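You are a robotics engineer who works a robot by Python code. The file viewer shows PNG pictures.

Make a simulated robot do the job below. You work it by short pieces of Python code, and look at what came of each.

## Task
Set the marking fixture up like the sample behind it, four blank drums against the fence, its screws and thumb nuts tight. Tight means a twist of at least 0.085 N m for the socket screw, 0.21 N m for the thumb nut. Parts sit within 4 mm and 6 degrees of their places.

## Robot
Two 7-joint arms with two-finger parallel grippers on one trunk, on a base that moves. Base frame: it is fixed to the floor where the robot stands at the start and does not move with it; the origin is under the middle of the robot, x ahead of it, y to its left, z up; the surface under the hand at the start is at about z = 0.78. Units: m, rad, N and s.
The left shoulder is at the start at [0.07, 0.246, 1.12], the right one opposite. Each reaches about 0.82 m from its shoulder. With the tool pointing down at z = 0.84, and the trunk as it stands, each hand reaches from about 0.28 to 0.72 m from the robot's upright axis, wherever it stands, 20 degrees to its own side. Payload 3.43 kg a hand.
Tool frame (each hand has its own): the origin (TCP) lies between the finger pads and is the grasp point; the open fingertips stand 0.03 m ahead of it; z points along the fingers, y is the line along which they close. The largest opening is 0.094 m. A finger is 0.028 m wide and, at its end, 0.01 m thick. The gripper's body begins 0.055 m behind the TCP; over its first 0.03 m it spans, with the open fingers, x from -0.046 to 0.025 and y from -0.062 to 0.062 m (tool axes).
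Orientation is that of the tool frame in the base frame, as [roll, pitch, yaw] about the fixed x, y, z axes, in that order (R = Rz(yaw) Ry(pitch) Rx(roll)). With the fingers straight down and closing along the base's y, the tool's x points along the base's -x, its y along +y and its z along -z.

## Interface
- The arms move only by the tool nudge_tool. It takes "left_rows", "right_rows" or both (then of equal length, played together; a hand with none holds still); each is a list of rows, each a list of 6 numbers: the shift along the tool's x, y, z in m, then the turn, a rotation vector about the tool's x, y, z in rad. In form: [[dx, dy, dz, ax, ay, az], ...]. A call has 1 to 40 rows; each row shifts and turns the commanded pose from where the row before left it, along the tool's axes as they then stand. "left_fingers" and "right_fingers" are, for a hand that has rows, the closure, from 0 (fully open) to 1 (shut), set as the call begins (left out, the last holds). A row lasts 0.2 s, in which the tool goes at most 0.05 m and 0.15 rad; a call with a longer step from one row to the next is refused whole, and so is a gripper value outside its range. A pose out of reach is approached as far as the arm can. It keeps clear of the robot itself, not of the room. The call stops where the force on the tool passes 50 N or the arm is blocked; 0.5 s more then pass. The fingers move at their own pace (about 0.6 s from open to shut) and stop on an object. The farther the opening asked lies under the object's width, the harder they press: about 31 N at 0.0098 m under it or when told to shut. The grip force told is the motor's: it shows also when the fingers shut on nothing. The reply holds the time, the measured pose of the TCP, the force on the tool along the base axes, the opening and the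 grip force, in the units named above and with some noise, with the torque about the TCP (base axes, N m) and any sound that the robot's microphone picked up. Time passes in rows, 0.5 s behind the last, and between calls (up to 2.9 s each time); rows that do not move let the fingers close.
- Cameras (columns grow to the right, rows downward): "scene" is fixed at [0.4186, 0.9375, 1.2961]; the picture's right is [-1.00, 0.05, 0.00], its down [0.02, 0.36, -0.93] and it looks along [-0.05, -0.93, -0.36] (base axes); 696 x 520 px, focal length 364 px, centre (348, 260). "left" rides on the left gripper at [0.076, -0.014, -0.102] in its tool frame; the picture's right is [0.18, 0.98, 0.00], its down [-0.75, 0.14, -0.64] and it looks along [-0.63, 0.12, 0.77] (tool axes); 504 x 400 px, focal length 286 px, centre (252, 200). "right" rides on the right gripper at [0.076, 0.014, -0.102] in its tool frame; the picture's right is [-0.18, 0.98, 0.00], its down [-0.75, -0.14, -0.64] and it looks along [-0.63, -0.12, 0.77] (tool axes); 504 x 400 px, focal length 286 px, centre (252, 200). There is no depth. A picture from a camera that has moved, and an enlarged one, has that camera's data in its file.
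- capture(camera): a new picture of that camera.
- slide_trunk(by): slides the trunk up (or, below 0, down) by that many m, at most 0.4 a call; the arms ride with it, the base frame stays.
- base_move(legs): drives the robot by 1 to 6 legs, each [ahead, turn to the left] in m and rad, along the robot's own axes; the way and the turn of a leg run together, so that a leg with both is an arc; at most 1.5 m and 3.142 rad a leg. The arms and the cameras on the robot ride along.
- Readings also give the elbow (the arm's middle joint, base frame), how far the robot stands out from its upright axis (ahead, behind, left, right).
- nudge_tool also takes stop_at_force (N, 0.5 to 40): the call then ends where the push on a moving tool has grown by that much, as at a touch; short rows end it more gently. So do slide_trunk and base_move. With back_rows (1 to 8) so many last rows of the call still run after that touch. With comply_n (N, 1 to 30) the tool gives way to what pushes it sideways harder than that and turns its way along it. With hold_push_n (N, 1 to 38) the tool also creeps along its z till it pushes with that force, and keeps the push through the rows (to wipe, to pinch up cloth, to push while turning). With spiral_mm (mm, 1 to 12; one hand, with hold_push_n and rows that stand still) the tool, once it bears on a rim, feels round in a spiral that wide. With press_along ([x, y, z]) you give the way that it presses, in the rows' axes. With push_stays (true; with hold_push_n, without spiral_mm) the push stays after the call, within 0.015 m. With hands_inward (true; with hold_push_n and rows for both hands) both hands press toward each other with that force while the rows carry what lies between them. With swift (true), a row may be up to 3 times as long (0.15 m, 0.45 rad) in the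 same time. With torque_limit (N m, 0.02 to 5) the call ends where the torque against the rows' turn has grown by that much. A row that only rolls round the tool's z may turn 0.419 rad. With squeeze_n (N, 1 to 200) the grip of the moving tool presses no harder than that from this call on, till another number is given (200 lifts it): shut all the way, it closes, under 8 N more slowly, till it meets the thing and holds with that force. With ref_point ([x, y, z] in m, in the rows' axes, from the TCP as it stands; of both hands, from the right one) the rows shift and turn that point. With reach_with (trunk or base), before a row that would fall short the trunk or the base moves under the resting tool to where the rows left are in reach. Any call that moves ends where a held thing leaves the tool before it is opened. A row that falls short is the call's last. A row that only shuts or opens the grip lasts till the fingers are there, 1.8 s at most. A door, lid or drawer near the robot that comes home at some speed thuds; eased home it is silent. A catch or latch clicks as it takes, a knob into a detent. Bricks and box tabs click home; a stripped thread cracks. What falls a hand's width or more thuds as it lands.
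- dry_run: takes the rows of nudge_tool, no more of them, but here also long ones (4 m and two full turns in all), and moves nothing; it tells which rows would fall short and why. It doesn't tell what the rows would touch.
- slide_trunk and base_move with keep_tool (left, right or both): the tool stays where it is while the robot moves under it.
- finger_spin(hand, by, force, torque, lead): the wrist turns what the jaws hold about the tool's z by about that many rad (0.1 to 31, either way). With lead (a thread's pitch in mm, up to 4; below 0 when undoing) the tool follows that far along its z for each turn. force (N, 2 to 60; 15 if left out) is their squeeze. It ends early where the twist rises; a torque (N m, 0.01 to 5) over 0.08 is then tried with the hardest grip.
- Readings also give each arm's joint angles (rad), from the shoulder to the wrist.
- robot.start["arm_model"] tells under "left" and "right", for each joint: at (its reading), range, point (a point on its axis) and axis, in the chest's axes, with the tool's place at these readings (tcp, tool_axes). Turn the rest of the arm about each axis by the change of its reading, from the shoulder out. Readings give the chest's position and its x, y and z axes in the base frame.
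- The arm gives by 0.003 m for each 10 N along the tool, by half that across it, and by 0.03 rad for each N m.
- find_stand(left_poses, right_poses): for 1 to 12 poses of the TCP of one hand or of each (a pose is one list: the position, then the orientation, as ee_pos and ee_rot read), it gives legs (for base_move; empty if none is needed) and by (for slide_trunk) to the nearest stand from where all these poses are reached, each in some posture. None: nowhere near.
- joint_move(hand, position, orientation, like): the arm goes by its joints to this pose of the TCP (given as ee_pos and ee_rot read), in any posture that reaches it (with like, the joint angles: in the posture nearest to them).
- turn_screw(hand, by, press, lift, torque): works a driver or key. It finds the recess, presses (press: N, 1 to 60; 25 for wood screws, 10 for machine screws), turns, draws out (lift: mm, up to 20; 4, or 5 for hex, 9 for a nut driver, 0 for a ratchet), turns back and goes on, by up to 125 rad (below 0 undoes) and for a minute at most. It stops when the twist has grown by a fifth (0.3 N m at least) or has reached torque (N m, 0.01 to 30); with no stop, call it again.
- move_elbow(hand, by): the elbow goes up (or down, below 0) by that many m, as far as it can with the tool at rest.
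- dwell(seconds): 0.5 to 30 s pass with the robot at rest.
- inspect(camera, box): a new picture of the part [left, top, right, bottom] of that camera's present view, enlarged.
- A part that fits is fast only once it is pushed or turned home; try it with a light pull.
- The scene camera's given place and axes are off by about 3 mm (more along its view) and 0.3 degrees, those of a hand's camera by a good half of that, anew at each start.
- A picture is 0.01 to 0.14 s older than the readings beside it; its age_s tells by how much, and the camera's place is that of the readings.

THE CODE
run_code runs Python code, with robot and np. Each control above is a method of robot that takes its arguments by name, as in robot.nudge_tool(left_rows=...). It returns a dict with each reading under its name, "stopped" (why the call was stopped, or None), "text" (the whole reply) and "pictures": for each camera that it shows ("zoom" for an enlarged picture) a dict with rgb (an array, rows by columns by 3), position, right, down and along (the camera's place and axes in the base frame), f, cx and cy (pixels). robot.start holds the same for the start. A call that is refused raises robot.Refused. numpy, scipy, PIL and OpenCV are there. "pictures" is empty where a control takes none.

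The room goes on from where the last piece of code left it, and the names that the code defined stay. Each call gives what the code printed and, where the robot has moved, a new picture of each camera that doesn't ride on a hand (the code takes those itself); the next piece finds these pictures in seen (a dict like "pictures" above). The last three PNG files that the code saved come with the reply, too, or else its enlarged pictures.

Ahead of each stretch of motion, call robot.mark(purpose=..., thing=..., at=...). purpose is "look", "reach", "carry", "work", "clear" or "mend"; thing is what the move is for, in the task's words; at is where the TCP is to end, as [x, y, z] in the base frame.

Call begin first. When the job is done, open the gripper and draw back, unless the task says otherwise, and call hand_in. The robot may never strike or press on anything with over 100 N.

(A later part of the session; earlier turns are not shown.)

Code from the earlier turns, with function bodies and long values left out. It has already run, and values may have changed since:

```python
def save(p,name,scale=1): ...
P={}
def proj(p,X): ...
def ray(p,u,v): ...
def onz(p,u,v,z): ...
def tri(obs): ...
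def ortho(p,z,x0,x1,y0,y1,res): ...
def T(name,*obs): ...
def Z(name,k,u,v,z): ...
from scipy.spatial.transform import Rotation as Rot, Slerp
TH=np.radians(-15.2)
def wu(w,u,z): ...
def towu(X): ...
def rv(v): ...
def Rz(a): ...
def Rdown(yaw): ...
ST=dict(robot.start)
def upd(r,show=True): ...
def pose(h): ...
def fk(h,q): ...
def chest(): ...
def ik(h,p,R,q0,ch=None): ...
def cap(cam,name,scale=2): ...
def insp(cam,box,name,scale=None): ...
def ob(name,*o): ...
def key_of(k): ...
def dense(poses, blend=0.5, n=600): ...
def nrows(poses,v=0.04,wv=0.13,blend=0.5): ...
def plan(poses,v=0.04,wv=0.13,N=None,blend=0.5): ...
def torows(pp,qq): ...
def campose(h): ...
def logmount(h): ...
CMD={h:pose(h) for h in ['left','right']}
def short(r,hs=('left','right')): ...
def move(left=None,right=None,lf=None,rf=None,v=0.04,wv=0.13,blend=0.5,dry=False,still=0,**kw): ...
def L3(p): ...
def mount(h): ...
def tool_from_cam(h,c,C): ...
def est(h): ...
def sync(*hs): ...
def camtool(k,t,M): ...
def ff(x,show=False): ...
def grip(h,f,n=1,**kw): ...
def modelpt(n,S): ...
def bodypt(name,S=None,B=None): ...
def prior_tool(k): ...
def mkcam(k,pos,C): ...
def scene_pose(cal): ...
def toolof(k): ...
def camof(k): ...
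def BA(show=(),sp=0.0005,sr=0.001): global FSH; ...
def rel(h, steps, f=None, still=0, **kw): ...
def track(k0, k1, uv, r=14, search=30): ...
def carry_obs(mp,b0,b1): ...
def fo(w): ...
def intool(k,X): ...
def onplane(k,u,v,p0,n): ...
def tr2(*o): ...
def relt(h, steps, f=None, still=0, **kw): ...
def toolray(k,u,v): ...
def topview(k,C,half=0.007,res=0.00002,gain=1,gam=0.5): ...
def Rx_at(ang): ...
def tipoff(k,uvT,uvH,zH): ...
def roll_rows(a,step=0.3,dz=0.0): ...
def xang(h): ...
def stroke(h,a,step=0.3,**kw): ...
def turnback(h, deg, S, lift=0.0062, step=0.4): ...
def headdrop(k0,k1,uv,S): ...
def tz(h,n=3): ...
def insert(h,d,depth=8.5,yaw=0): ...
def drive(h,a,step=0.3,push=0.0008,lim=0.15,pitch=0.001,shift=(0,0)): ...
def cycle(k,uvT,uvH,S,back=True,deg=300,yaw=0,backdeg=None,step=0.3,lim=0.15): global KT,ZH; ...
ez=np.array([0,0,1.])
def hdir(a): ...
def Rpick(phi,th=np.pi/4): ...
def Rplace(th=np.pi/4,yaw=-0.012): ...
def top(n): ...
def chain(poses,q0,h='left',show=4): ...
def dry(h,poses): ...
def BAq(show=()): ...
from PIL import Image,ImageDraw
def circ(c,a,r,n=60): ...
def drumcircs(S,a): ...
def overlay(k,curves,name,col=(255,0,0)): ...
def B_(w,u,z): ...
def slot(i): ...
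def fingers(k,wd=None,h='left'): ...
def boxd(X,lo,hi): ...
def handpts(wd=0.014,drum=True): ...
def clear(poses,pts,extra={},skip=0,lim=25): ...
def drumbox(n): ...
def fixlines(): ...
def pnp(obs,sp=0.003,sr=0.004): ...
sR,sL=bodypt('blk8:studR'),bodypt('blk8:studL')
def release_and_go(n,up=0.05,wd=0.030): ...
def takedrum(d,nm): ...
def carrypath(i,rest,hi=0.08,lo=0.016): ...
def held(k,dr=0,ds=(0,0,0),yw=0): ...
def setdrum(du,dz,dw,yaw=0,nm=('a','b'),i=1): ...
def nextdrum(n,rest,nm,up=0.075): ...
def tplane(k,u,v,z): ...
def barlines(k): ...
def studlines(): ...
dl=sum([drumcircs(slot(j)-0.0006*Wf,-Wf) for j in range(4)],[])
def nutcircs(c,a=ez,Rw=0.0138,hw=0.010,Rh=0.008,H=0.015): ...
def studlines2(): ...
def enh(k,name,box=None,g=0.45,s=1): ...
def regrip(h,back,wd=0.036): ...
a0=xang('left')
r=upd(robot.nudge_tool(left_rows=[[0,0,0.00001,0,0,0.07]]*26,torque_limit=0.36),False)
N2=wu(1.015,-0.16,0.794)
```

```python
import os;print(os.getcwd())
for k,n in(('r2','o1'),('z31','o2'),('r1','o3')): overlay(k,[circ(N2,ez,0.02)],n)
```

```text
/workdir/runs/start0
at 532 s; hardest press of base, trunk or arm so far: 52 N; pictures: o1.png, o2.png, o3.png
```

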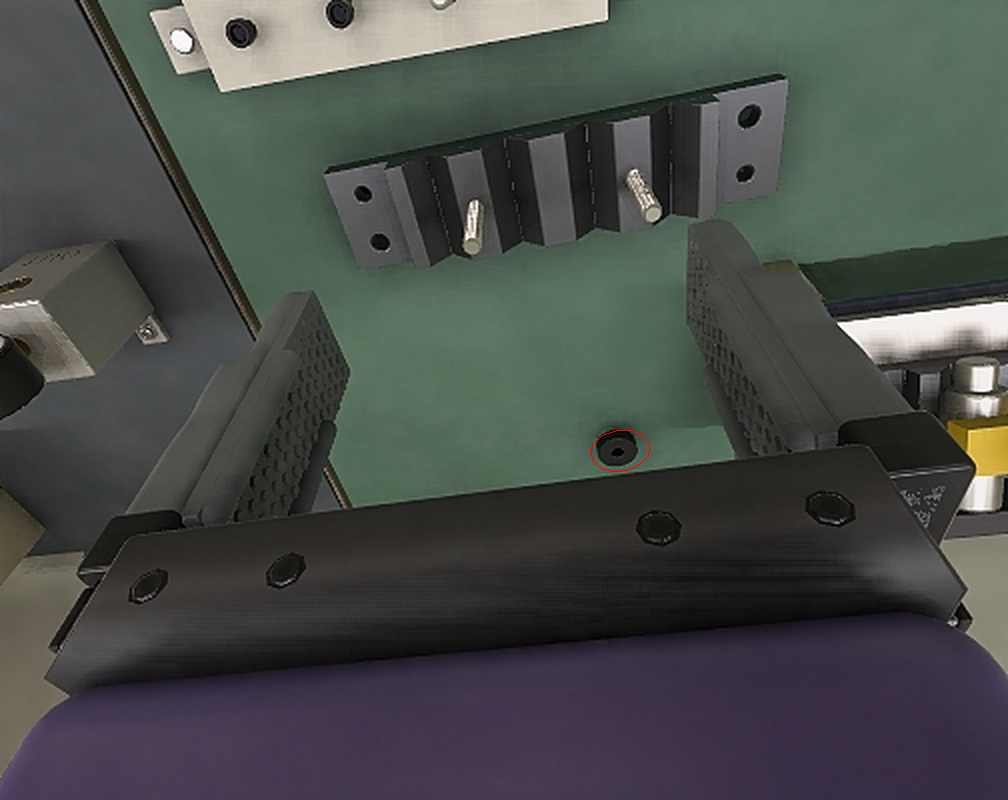

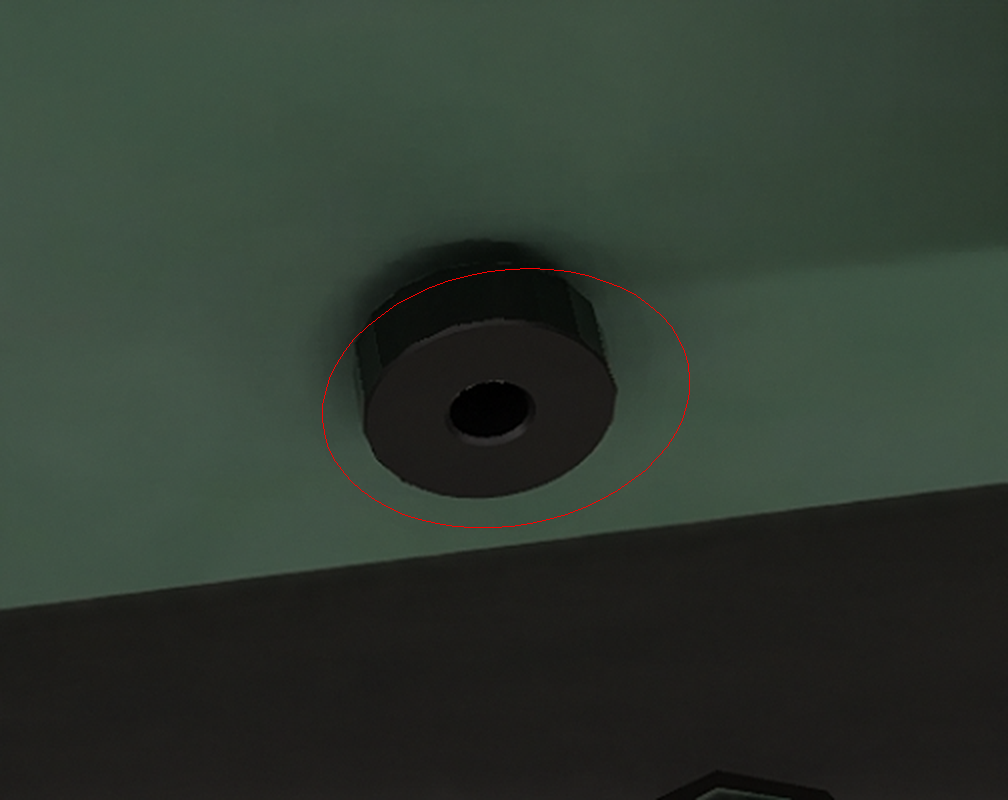

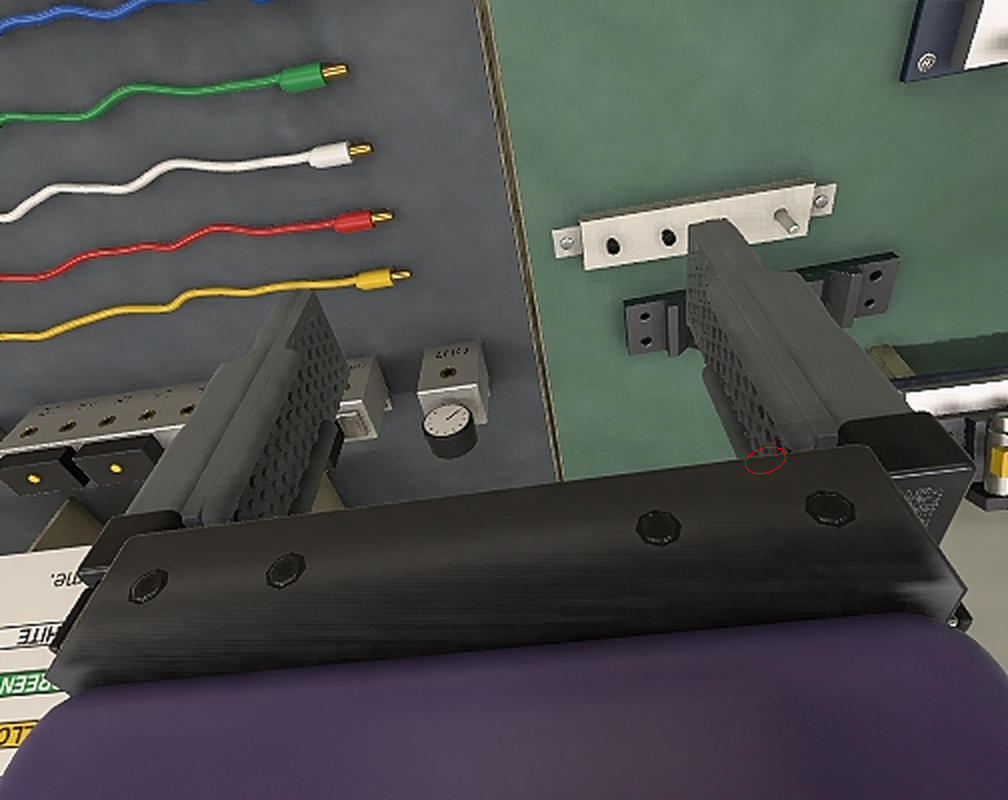

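```python
N2=onz(camof('z31'),490,412,0.794);print(towu(N2)*1e3)
W0=hdir(TH);U0=hdir(TH+np.pi/2)
# sample's blue plate, front right corner in r14
for z in (0.81,0.82): print('blue',(towu(onz(camof('r14'),775,428,z))*1e3).round(0),(towu(onz(camof('r2'),823,300,z))*1e3).round(0))
print('stand',(towu(onz(camof('r14'),738,387,0.7787))*1e3).round(0),(towu(onz(camof('r14'),762,384,0.7787))*1e3).round(0))
print('fixture blue',(towu(onz(camof('r14'),717,76,0.7855))*1e3).round(0),(towu(onz(camof('r14'),782,58,0.79))*1e3).round(0))
def rpy(R): return [float(x) for x in Rot.from_matrix(R).as_euler('xyz')]
sync('right')
for t in (0,10,15,20,30):
    Rt=rv(-U0*np.radians(t))@Rdown(TH);g2=N2-0.005*ez-Rt[:,2]*0.0245
    ps=[L3(g2)+rpy(Rt),L3(g2+0.07*ez-0.02*W0)+rpy(Rt)]
    print(t,towu(Rt[:,2]).round(2),robot.find_stand(right_poses=ps)['text'][:200])
    c,C=chest()
    for d in np.arange(0.06,0.22,0.01):
        q,e=ik('right',g2,Rt,np.array(ST['right_joint angles']),(c+W0*d,C))
        if e<1e-3 and q[3]>0.55: print('   d',round(d,2),q.round(2));break
```

```text
[1016.2036 -161.7301  794.    ]
blue [913. -57. 810.] [903. -52. 810.]
blue [903. -62. 820.] [897. -57. 820.]
stand [894. -76. 779.] [894. -58. 779.]
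fixture blue [ 666. -104.  786.] [663. -73. 790.]
0 [ 0.  0. -1.] legs: [[0.3, 0.0]]
by: 0.0
   d 0.16 [ 1.52  0.24  1.15  0.68 -0.82 -1.51  0.84]
10 [ 0.17  0.   -0.98] legs: [[0.0, 0.321], [0.2372, 0.0], [0.0, -0.321]]
by: 0.0
   d 0.12 [ 1.52  0.21  1.12  0.63 -0.93 -1.3   0.77]
15 [ 0.26  0.   -0.97] legs: [[0.225, 0.0]]
by: 0.0
   d 0.1 [ 1.51  0.19  1.1   0.59 -0.98 -1.19  0.73]
20 [ 0.34  0.   -0.94] legs: [[0.225, 0.0]]
by: 0.0
   d 0.09 [ 1.53  0.23  1.08  0.69 -1.08 -1.07  0.77]
30 [ 0.5   0.   -0.87] legs: [[0.15, 0.0]]
by: -0.1
   d 0.06 [ 1.52  0.22  1.03  0.69 -1.23 -0.84  0.8 ]
at 532 s; hardest press of base, trunk or arm so far: 52 N; pictures: scene
```

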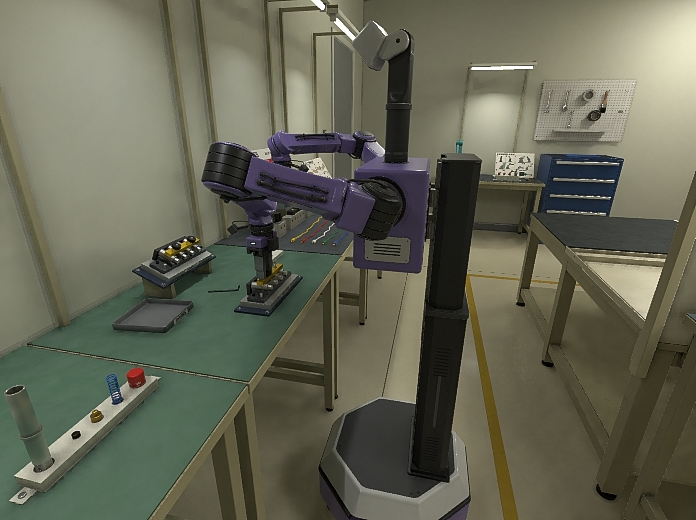

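```python
TILT=np.radians(12);Rt=rv(-U0*TILT)@Rdown(TH);g2=N2-0.005*ez-Rt[:,2]*0.025
DB=0.14
hov2=g2-Rt[:,2]*0.07
sync('left','right');p0,R0=CMD['left']
lp=[(p0+0.07*ez,R0),(wu(0.59,0.30,1.0),R0)];rp=[(hov2-W0*DB,Rt)]
move(left=lp,right=rp,dry=True)
robot.mark(purpose='clear',thing='thumb nut',at=L3(lp[-1][0]))
r=rel('left',[(0,0,0),(0,0,0),(0,0,5),(0,0,14)],f=fo(0.045))
sync('right')
robot.mark(purpose='reach',thing='second thumb nut',at=L3(g2))
r=move(left=lp,right=rp,rf=fo(0.046))
cap('right','r15');insp('scene',[238,255,303,304],'z237')
```

```text
10 every row is in reach
t 533.3 stopped None
left wuz [616.3  75.4 904. ] dCMD [ 0.4 -1.6 -1.2] [-0. -1. 12.] F [ 1.2  0.3 -0.5] T [-0.02  0.    0.02] w 0.0456 g 0.0 q [1.99, 0.445, 1.084, 1.943, -0.923, -1.393, -1.47]
  > left joints allow a turn about the tool's z of: [2.269, -4.538]
  > hardest press of base, trunk or arm so far: 52 N
  > stops so far: 1
t 535.7 stopped None
left wuz [ 589.6  299.5 1000.1] dCMD [-0.4 -0.5  0.1] [-3.  1.  4.] F [ 0.6  0.3 -0.3] T [-0.02  0.01  0.02] w 0.0456 g 0.1 q [2.356, 1.264, 0.962, 2.222, -0.716, -1.89, -1.738]
right wuz [ 856.1 -161.4  881.1] dCMD [-0.4  0.3 -0.8] [3. 3. 0.] F [ 0.   0.3 -0.1] T [-0.03 -0.01  0.  ] w 0.0466 g 0.1 q [1.691, 0.459, 1.192, 1.122, -1.065, -1.37, 1.038]
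  > left joints allow a turn about the tool's z of: [1.396, -5.236]
  > right joints allow a turn about the tool's z of: [2.793, -4.014]
  > hardest press of base, trunk or arm so far: 52 N
  > stops so far: 1
at 536 s; hardest press of base, trunk or arm so far: 52 N; pictures: scene, r15.png, z237.png
```

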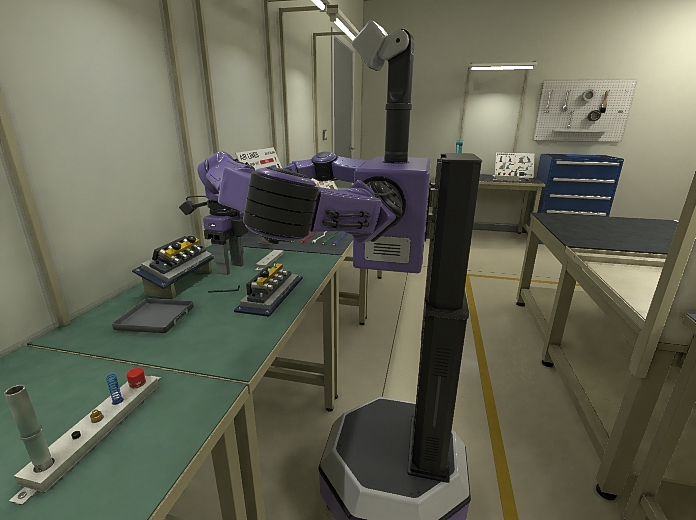

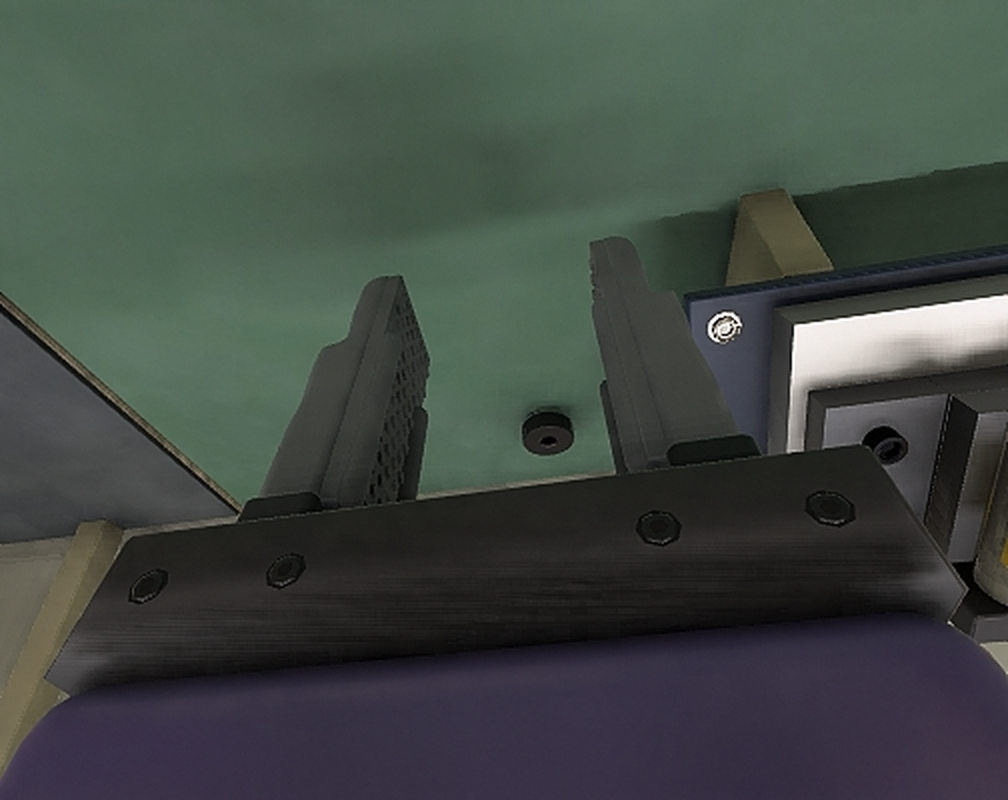

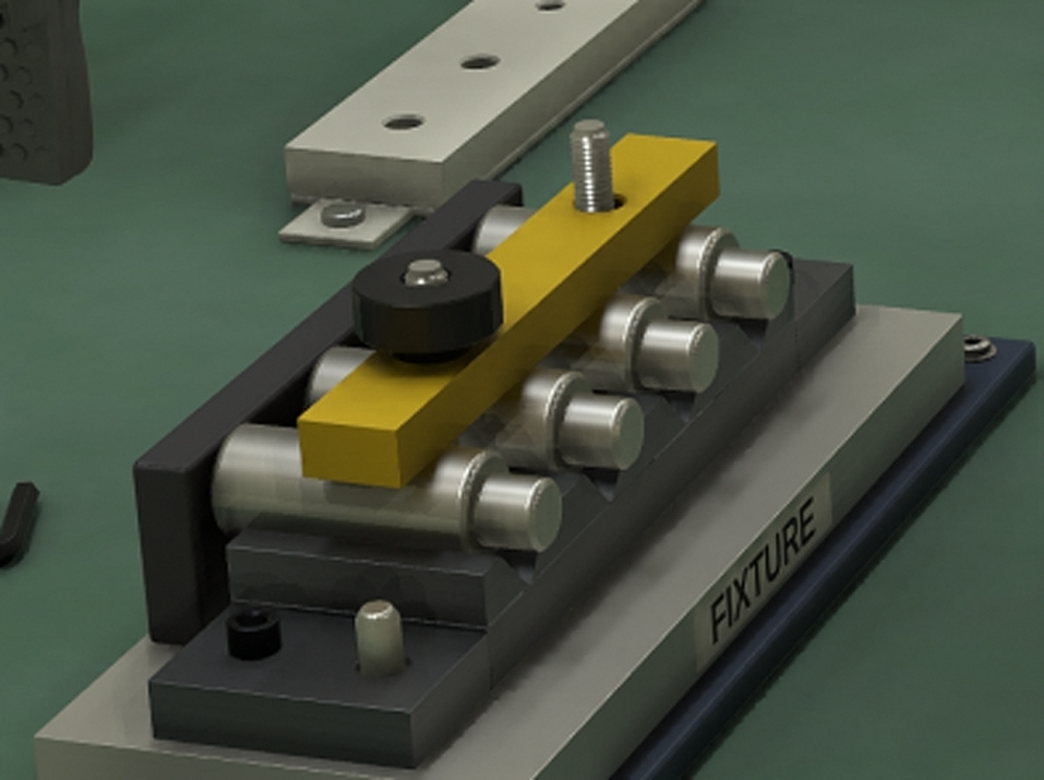

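```python
insp('right',[245,193,305,241],'z238')
print('nut',(towu(onz(camof('r15'),549,440,0.794))*1e3).round(1),'blue',(towu(onz(camof('r15'),686,297,0.815))*1e3).round(0),'mat back',(towu(onz(camof('r15'),440,493,0.7787))*1e3).round(0),(towu(onz(camof('r15'),60,543,0.7787))*1e3).round(0))
r=upd(robot.base_move(legs=[[DB,0.0]]),False);sync('left','right');short(r);print(ST['robot x, y, heading'])
cap('right','r16');insp('right',[200,80,320,175],'z239')
```

```text
nut [1013.1 -162.1  794. ] blue [ 905. -102.  815.] mat back [1080. -241.  779.] [1083. -523.  779.]
t 537.9 stopped None
left wuz [ 729.9  298.6 1001. ] dCMD [ 1.3 -1.   0.5] [ 1. -0. -0.] F [ 0.3 -0.1  0. ] T [-0.    0.01  0.02] w 0.0456 g 0.0 q [2.358, 1.262, 0.962, 2.222, -0.712, -1.892, -1.735]
right wuz [ 995.5 -162.1  881.7] dCMD [-0.2 -0.6 -0.2] [-1. -2.  0.] F [-0.3 -0.2  0.6] T [0.01 0.   0.  ] w 0.0466 g 0.2 q [1.691, 0.461, 1.19, 1.122, -1.066, -1.368, 1.038]
  > hardest press of base, trunk or arm so far: 52 N
  > stops so far: 1
[0.3219, -0.0647, -0.269]
at 538 s; hardest press of base, trunk or arm so far: 52 N; pictures: scene, z238.png, r16.png, z239.png
```

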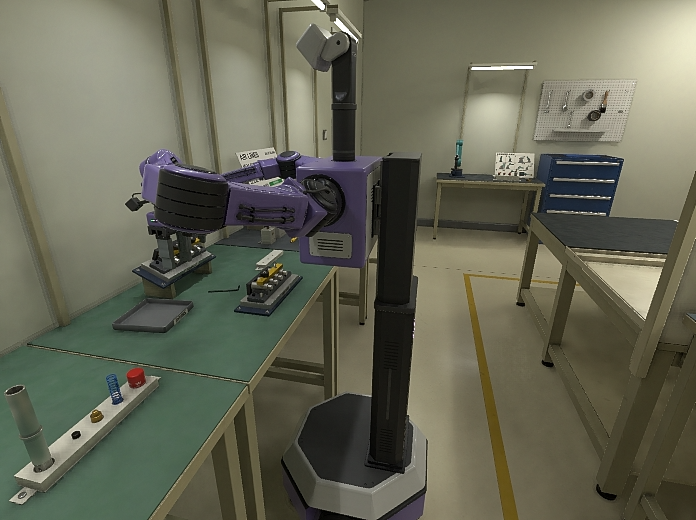

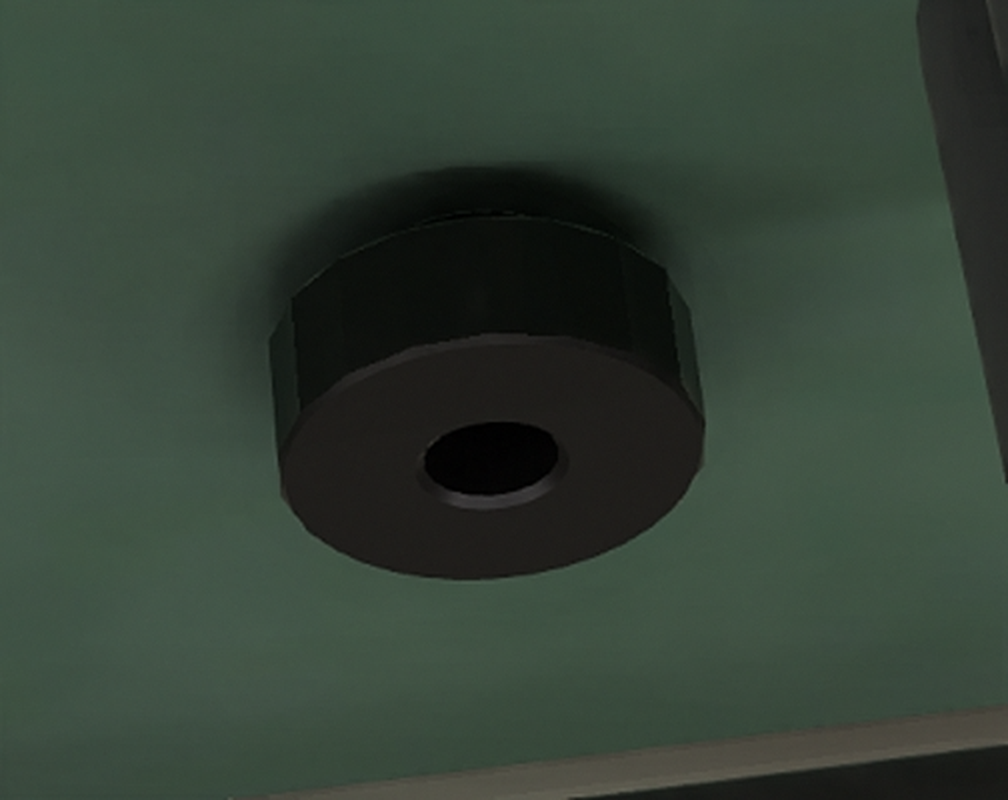

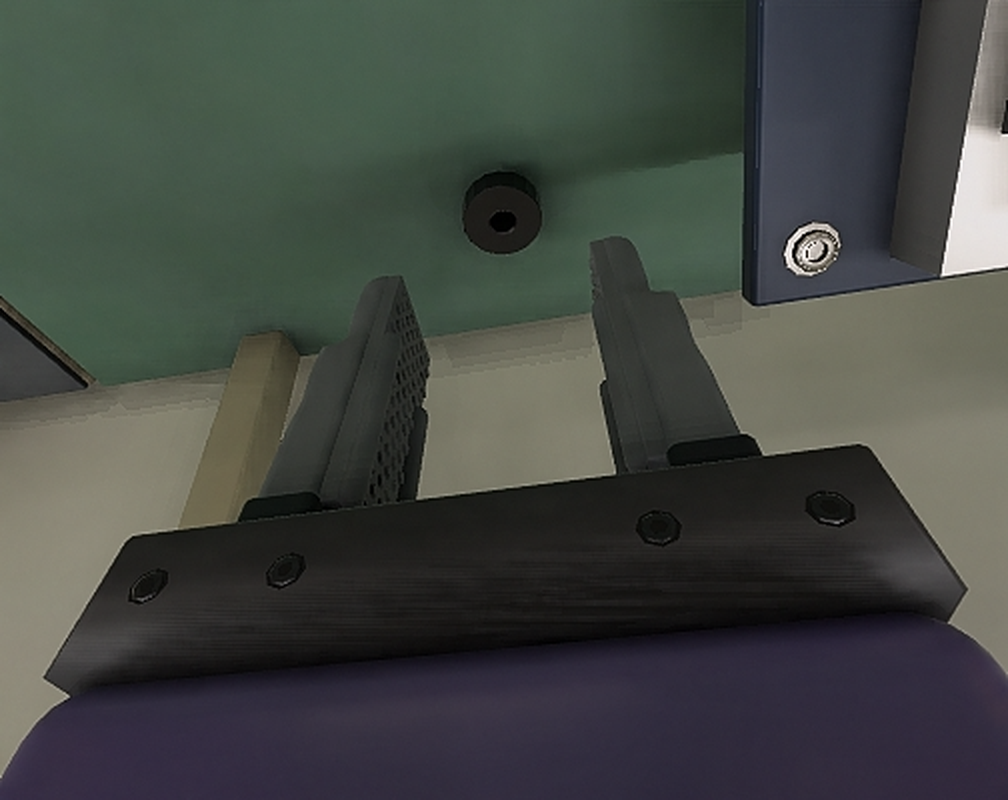

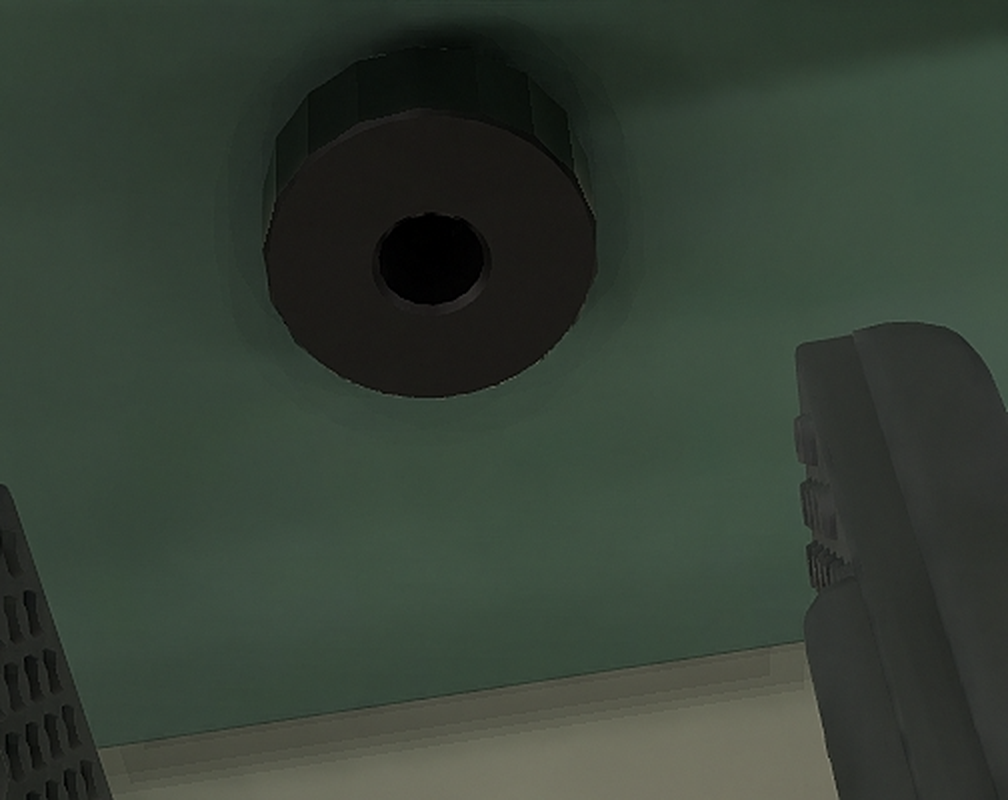

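```python
def rayd(k,u,v):
    c=camof(k);d=c['along']+c['right']*(u-c['cx'])/c['f']+c['down']*(v-c['cy'])/c['f'];return c['position'],d/np.linalg.norm(d)
o,d1=rayd('r16',759,5);_,d2=rayd('r16',755,300);n=np.cross(d1,d2)
Cf=onplane('r15',686,298,o,n);print('front right corner',(towu(Cf)*1e3).round(1))
Cb=onplane('r16',755,304,Cf,U0);print('back right corner (u same)',(towu(Cb)*1e3).round(1),np.degrees(np.arctan2(Cb[2]-Cf[2],(Cb-Cf)@W0)))
X,res=tr2(('z238',492,465),('z239',431,264));print('nut',(towu(X)*1e3).round(1),res)
N2=onz(camof('z239'),431,264,0.794);print((towu(N2)*1e3).round(1),intool('z239',N2),[round(np.linalg.norm(onz(camof('z239'),u,v,0.7933)-N2)*1e3,1) for u,v in((263,250),(598,265))])
print('wall',[(towu(onz(camof('r16'),u,v,0.7787))*1e3).round(0) for u,v in((440,335),(585,313),(100,384))],'post',[(towu(onz(camof('r16'),u,v,0.7787))*1e3).round(0) for u,v in((244,336),(278,331))])
print('housing',tplane('r16',130,537,-55),tplane('r16',865,445,-55),tplane('r16',46,680,-76),tplane('r16',967,588,-76))
insp('scene',[195,195,275,255],'z240')
```

```text
front right corner [ 885.1 -108.6  836. ]
back right corner (u same) [ 984.9 -108.6  882.6] 25.056746254282476
nut [1018.  -162.5  791.8] [0.0002 0.0002]
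[1016.5 -162.1  794. ] [-2.11 -0.8  90.3 ] [np.float64(13.9), np.float64(14.1)]
wall [array([1080., -203.,  779.]), array([1081., -136.,  779.]), array([1076., -373.,  779.])] post [array([1061., -289.,  779.]), array([1061., -273.,  779.])]
housing [ 23.81 -46.75 -55.  ] [ 24.02  47.02 -55.  ] [ 27.59 -42.08 -76.  ] [ 28.69  44.47 -76.  ]
at 538 s; hardest press of base, trunk or arm so far: 52 N; pictures: z240.png
```

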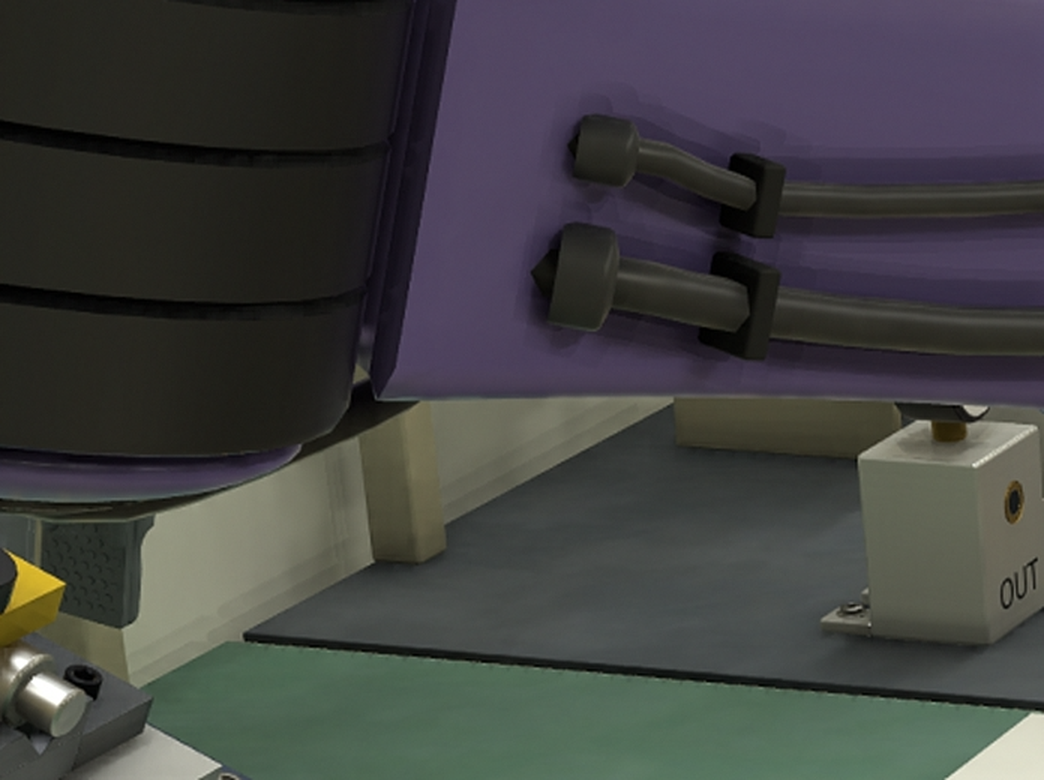

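```python
for z in (0.7845,0.7865):
    A=[onz(camof('l8'),u,v,z) for u,v in((81,42),(20,333),(790,181),(768,436))];print([(towu(a)*1e3).round(1) for a in A],np.linalg.norm(A[0]-A[1]))
for uu in (-108.6,-105,-102,-99):
    pl_=wu(0.9,uu/1e3,0.8);a=onplane('r15',686,298,pl_,U0);b=onplane('r16',755,304,pl_,U0);print(uu,(towu(a)*1e3).round(0),(towu(b)*1e3).round(0),round(np.linalg.norm(a-b)*1e3,1),round(np.degrees(np.arctan2(b[2]-a[2],(b-a)@W0)),1))
g2=N2-0.005*ez-Rt[:,2]*0.025;sync('right');move(right=[(g2,Rt)],dry=True);print(towu(g2)*1e3,towu(CMD['right'][0])*1e3)
```

```text
[array([671.7, 177.2, 784.5]), array([562.2, 178.4, 784.5]), array([ 669.5, -105.6,  784.5]), array([ 559.4, -103.9,  784.5])] 0.10953824446030735
[array([670.5, 175.9, 786.5]), array([562. , 177.1, 786.5]), array([ 668.3, -104.3,  786.5]), array([ 559.2, -102.6,  786.5])] 0.108536436512233
-108.6 [ 885. -109.  836.] [ 985. -109.  883.] 110.1 25.0
-105 [ 897. -105.  824.] [ 993. -105.  875.] 108.7 28.0
-102 [ 907. -102.  814.] [1000. -102.  868.] 107.8 30.4
-99 [917. -99. 804.] [1006.  -99.  862.] 107.0 33.0
4 every row is in reach
[1011.2997 -162.1106  813.4537] [ 995.7591 -161.4657  881.9118]
at 538 s; hardest press of base, trunk or arm so far: 52 N; pictures: scene
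```

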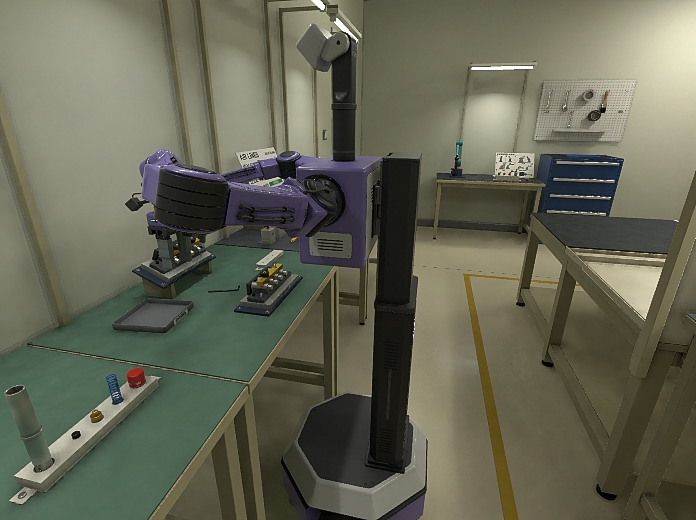

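```python
Rt2=Rz(np.radians(25))@Rt;g2=N2-0.005*ez-Rt2[:,2]*0.025
path=[(g2-Rt2[:,2]*0.045,Rt2),(g2-Rt2[:,2]*0.016,Rt2)]
t=robot.dry_run(right_rows=torows(*plan([CMD['right']]+path+[(g2,Rt2)],0.02)))['text'];print(t)
if 'every row' in t:
    r=move(right=path,v=0.015,wv=0.11,rf=fo(0.042))
    cap('right','r17');insp('right',[190,95,320,198],'z241')
```

```text
every row is in reach
t 539.9 stopped None
right wuz [1009.  -165.5  830.6] dCMD [0.2 0.2 1.5] [ 0. -4.  1.] F [ 0.4 -0.7 -0.5] T [ 0.02  0.01 -0.01] w 0.0421 g 0.1 q [1.515, 0.426, 1.297, 0.949, -1.096, -1.283, 0.436]
  > right joints allow a turn about the tool's z of: [3.142, -3.491]
  > hardest press of base, trunk or arm so far: 52 N
  > stops so far: 1
at 540 s; hardest press of base, trunk or arm so far: 52 N; pictures: scene, r17.png, z241.png
```

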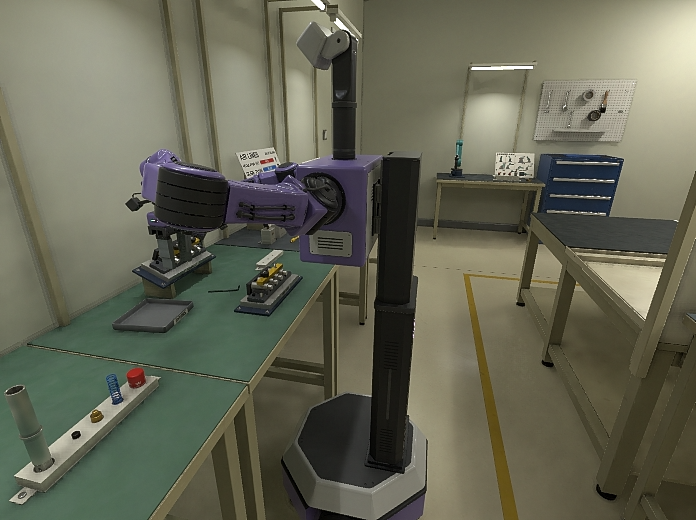

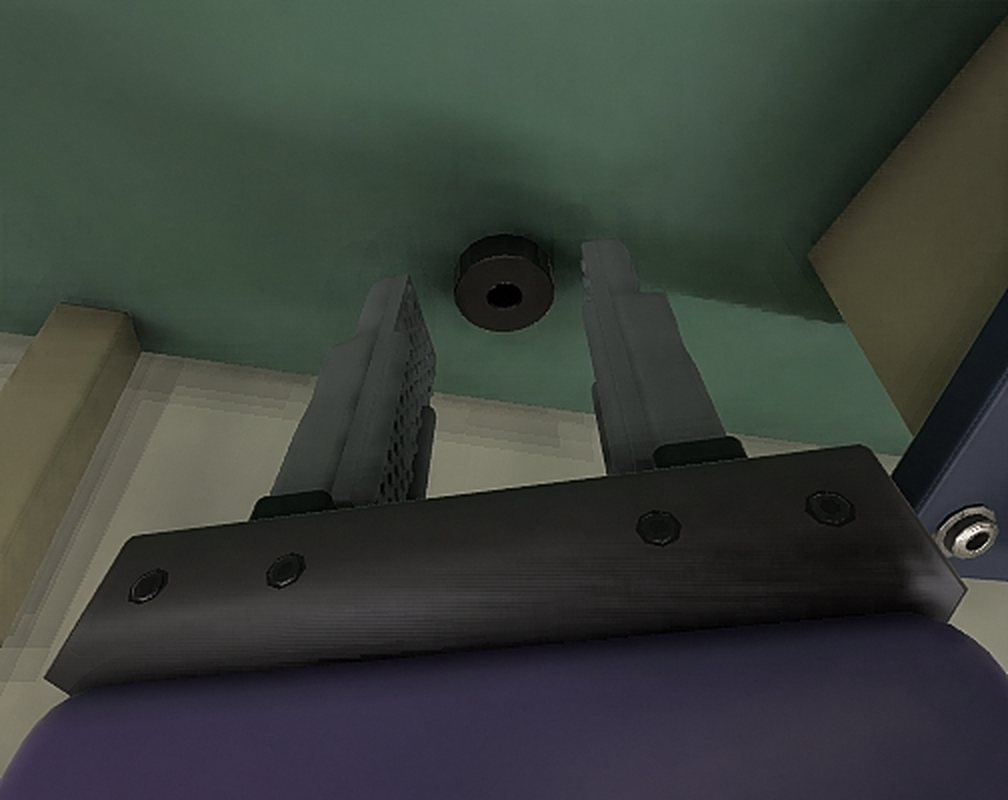

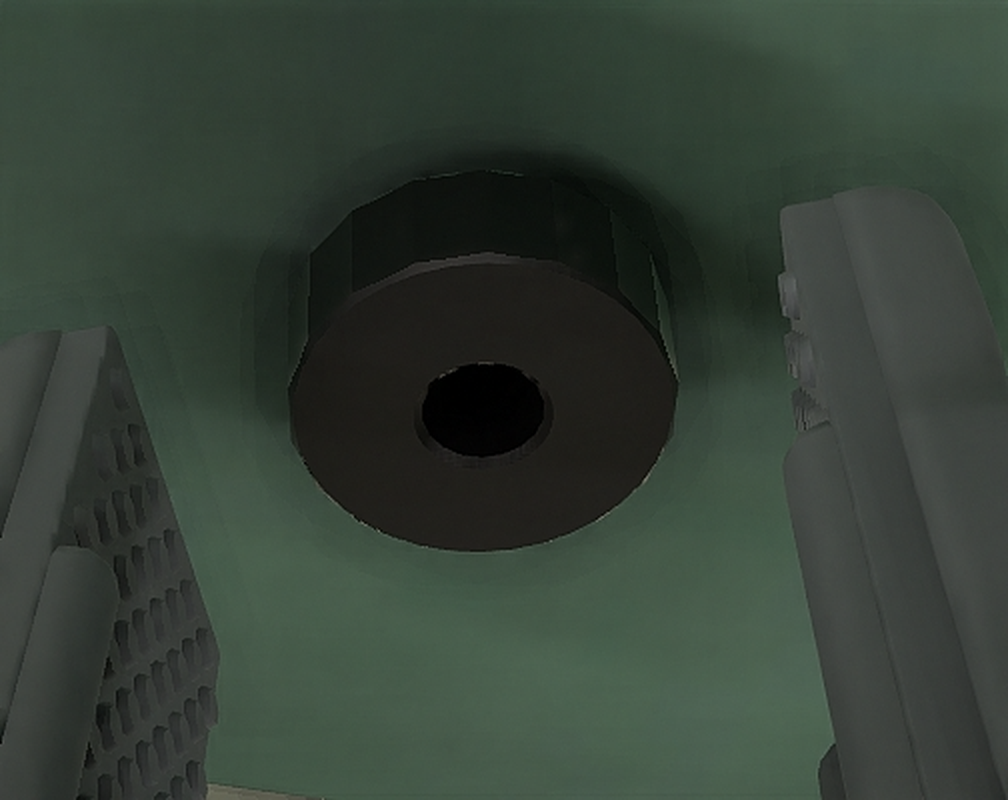

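```python
for z in (0.7925,0.794,0.7955):
    X=onz(camof('z241'),483,416,z);print(z,(towu(X)*1e3).round(1),intool('z241',X),[round(np.linalg.norm(onz(camof('z241'),u,v,z-0.0007)-X)*1e3,2) for u,v in((288,392),(678,383))])
X,res=tr2(('z241',483,416),('z239',431,264));print(towu(X)*1e3,res)
print(intool('z241',wu(0.985,-0.1086,0.8826)),intool('z241',wu(0.9875,-0.1086,0.877)))
```

```text
0.7925 [1018.4 -162.2  792.5] [-2.37 -0.17 39.11] [np.float64(14.12), np.float64(14.22)]
0.794 [1017.1 -162.6  794. ] [-1.38  0.02 37.36] [np.float64(13.95), np.float64(14.04)]
0.7955 [1015.8 -163.   795.5] [-0.4   0.2  35.61] [np.float64(13.77), np.float64(13.87)]
[1017.3588 -162.294   793.2505] [0.0003 0.0003]
[-14.09  62.33 -50.65] [-15.12  61.28 -44.7 ]
at 540 s; hardest press of base, trunk or arm so far: 52 N; pictures: none, as the robot has not moved
```

```python
d=np.array([-0.35,0,17.0])
r=relt('right',[d*f for f in (0.3,0.37,0.24,0.09)])
r=grip('right',1.0,squeeze_n=200)
insp('right',[190,95,320,198],'z242')
```

```text
t 541.1 stopped None
right wuz [1011.7 -165.7  814.5] dCMD [-0.4 -0.2  0.7] [-1. -1.  1.] F [ 1.4 -0.1  1.4] T [ 0.01 -0.01 -0.02] w 0.0421 g 0.1 q [1.484, 0.391, 1.292, 0.887, -1.096, -1.255, 0.398]
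  > right joints allow a turn about the tool's z of: [3.142, -3.316]
  > hardest press of base, trunk or arm so far: 52 N
  > stops so far: 1
t 541.8 stopped None
right wuz [1011.7 -165.8  814.1] dCMD [-0.5 -0.2  0.3] [-1. -1.  1.] F [-0.1  0.8  0.8] T [0.01 0.04 0.  ] w 0.0271 g 30.8 q [1.484, 0.391, 1.29, 0.887, -1.096, -1.253, 0.398]
  > right joints allow a turn about the tool's z of: [3.142, -3.316]
  > hardest press of base, trunk or arm so far: 52 N
  > stops so far: 1
at 542 s; hardest press of base, trunk or arm so far: 52 N; pictures: scene, z242.png
```

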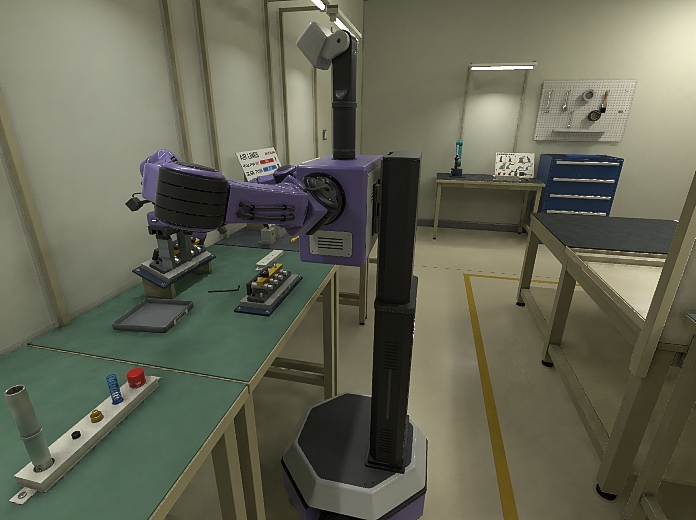

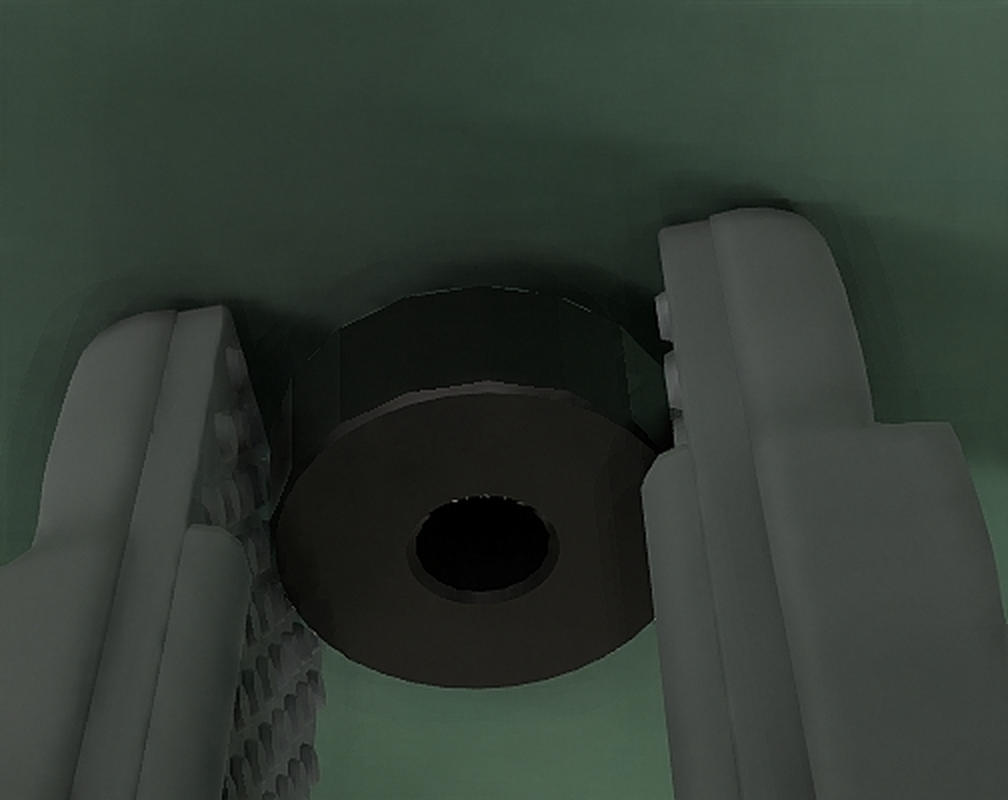

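```python
X=onz(camof('z242'),483,549,0.794);NT=intool('z242',X)/1e3;Rg=toolof('z242')[1];UPT=Rg.T@ez;print(NT*1e3,UPT)
sync('right');p0,R0=CMD['right']
robot.mark(purpose='carry',thing='second thumb nut',at=L3(B_(0,-38,893)))
r=move(right=[(p0-R0[:,2]*0.06-0.004*U0,R0),(wu(0.95,-0.19,0.945),R0)],v=0.035)
r=upd(robot.base_move(legs=[[-DB,0.0]]),False);sync('left','right');short(r);print(ST['robot x, y, heading'])
Rs2=Rz(np.radians(64.3))@Rg
hov=B_(0,-38,870+15+8)-Rs2@NT
path=[(hov+0.03*ez-0.06*U0+0.05*W0,Rs2),(hov+0.02*ez,Rs2),(hov,Rs2)]
print(towu(hov)*1e3);move(right=path,dry=True)
```

```text
[-1.46 -0.   20.26] [-0.2108 -0.0007 -0.9775]
t 543.6 stopped None
right wuz [ 950.  -188.1  943.9] dCMD [-0.   1.9 -1.1] [-1. -1. -1.] F [-0.  -0.7 -0.1] T [ 0.01  0.   -0.01] w 0.0271 g 31.1 q [1.778, 0.712, 1.283, 1.415, -1.018, -1.471, 0.667]
  > right joints allow a turn about the tool's z of: [3.491, -3.84]
  > hardest press of base, trunk or arm so far: 52 N
  > stops so far: 1
t 545.6 stopped None
left wuz [ 588.1  299.  1001.5] dCMD [-0.5 -1.6  0.9] [-0. -1. -0.] F [-0.   0.4  0.4] T [-0.01  0.02  0.02] w 0.0456 g 0.0 q [2.347, 1.265, 0.958, 2.225, -0.731, -1.88, -1.74]
right wuz [ 811.5 -187.9  943.8] dCMD [-0.3  0.7  0.3] [-1. -0. -0.] F [0.1 0.5 0. ] T [-0.01  0.01 -0.03] w 0.0271 g 30.7 q [1.778, 0.712, 1.283, 1.415, -1.016, -1.471, 0.667]
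  > hardest press of base, trunk or arm so far: 52 N
  > stops so far: 1
[0.1914, -0.0223, -0.269]
[614.5797  -5.5731 912.4971]
13 every row is in reach
at 546 s; hardest press of base, trunk or arm so far: 52 N; pictures: scene
```

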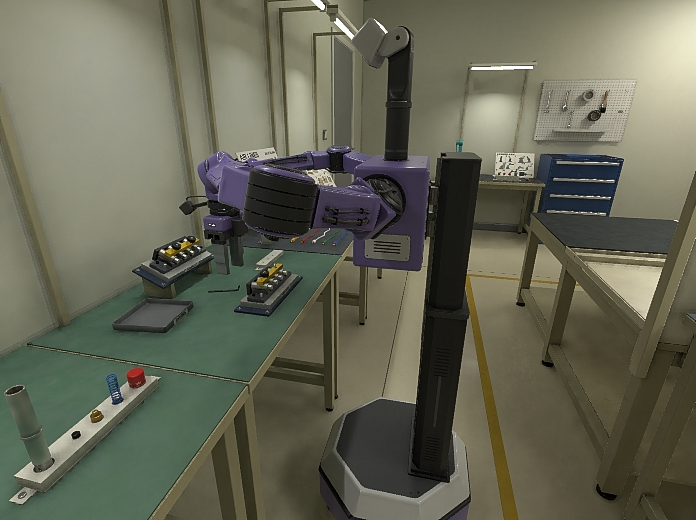

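```python
r=move(right=path)
cap('right','r18');insp('right',[180,60,320,171],'z243');insp('scene',[248,240,303,281],'z244')
p,R=toolof('z243');c=p+R@NT
overlay('z243',nutcircs(c,R@UPT)+studlines2()+dl+fixlines()[2:3],'o1');overlay('z244',nutcircs(c,R@UPT)+studlines2(),'o2')
print((towu(sR-c)*1e3).round(2),towu(R@UPT))
```

```text
t 548.8 stopped None
right wuz [613.3  -5.6 912.6] dCMD [-1.3 -0.   0.1] [-1. -5.  1.] F [ 0.6 -0.3 -0.1] T [-0.   -0.02 -0.02] w 0.0271 g 30.8 q [1.71, 0.609, 1.367, 1.986, -1.066, -1.426, 0.197]
  > right joints allow a turn about the tool's z of: [4.189, -3.491]
  > hardest press of base, trunk or arm so far: 52 N
  > stops so far: 1
[  0.79  -0.05 -22.84] [-0.004  0.001  1.   ]
at 549 s; hardest press of base, trunk or arm so far: 52 N; pictures: scene, z244.png, o1.png, o2.png
```

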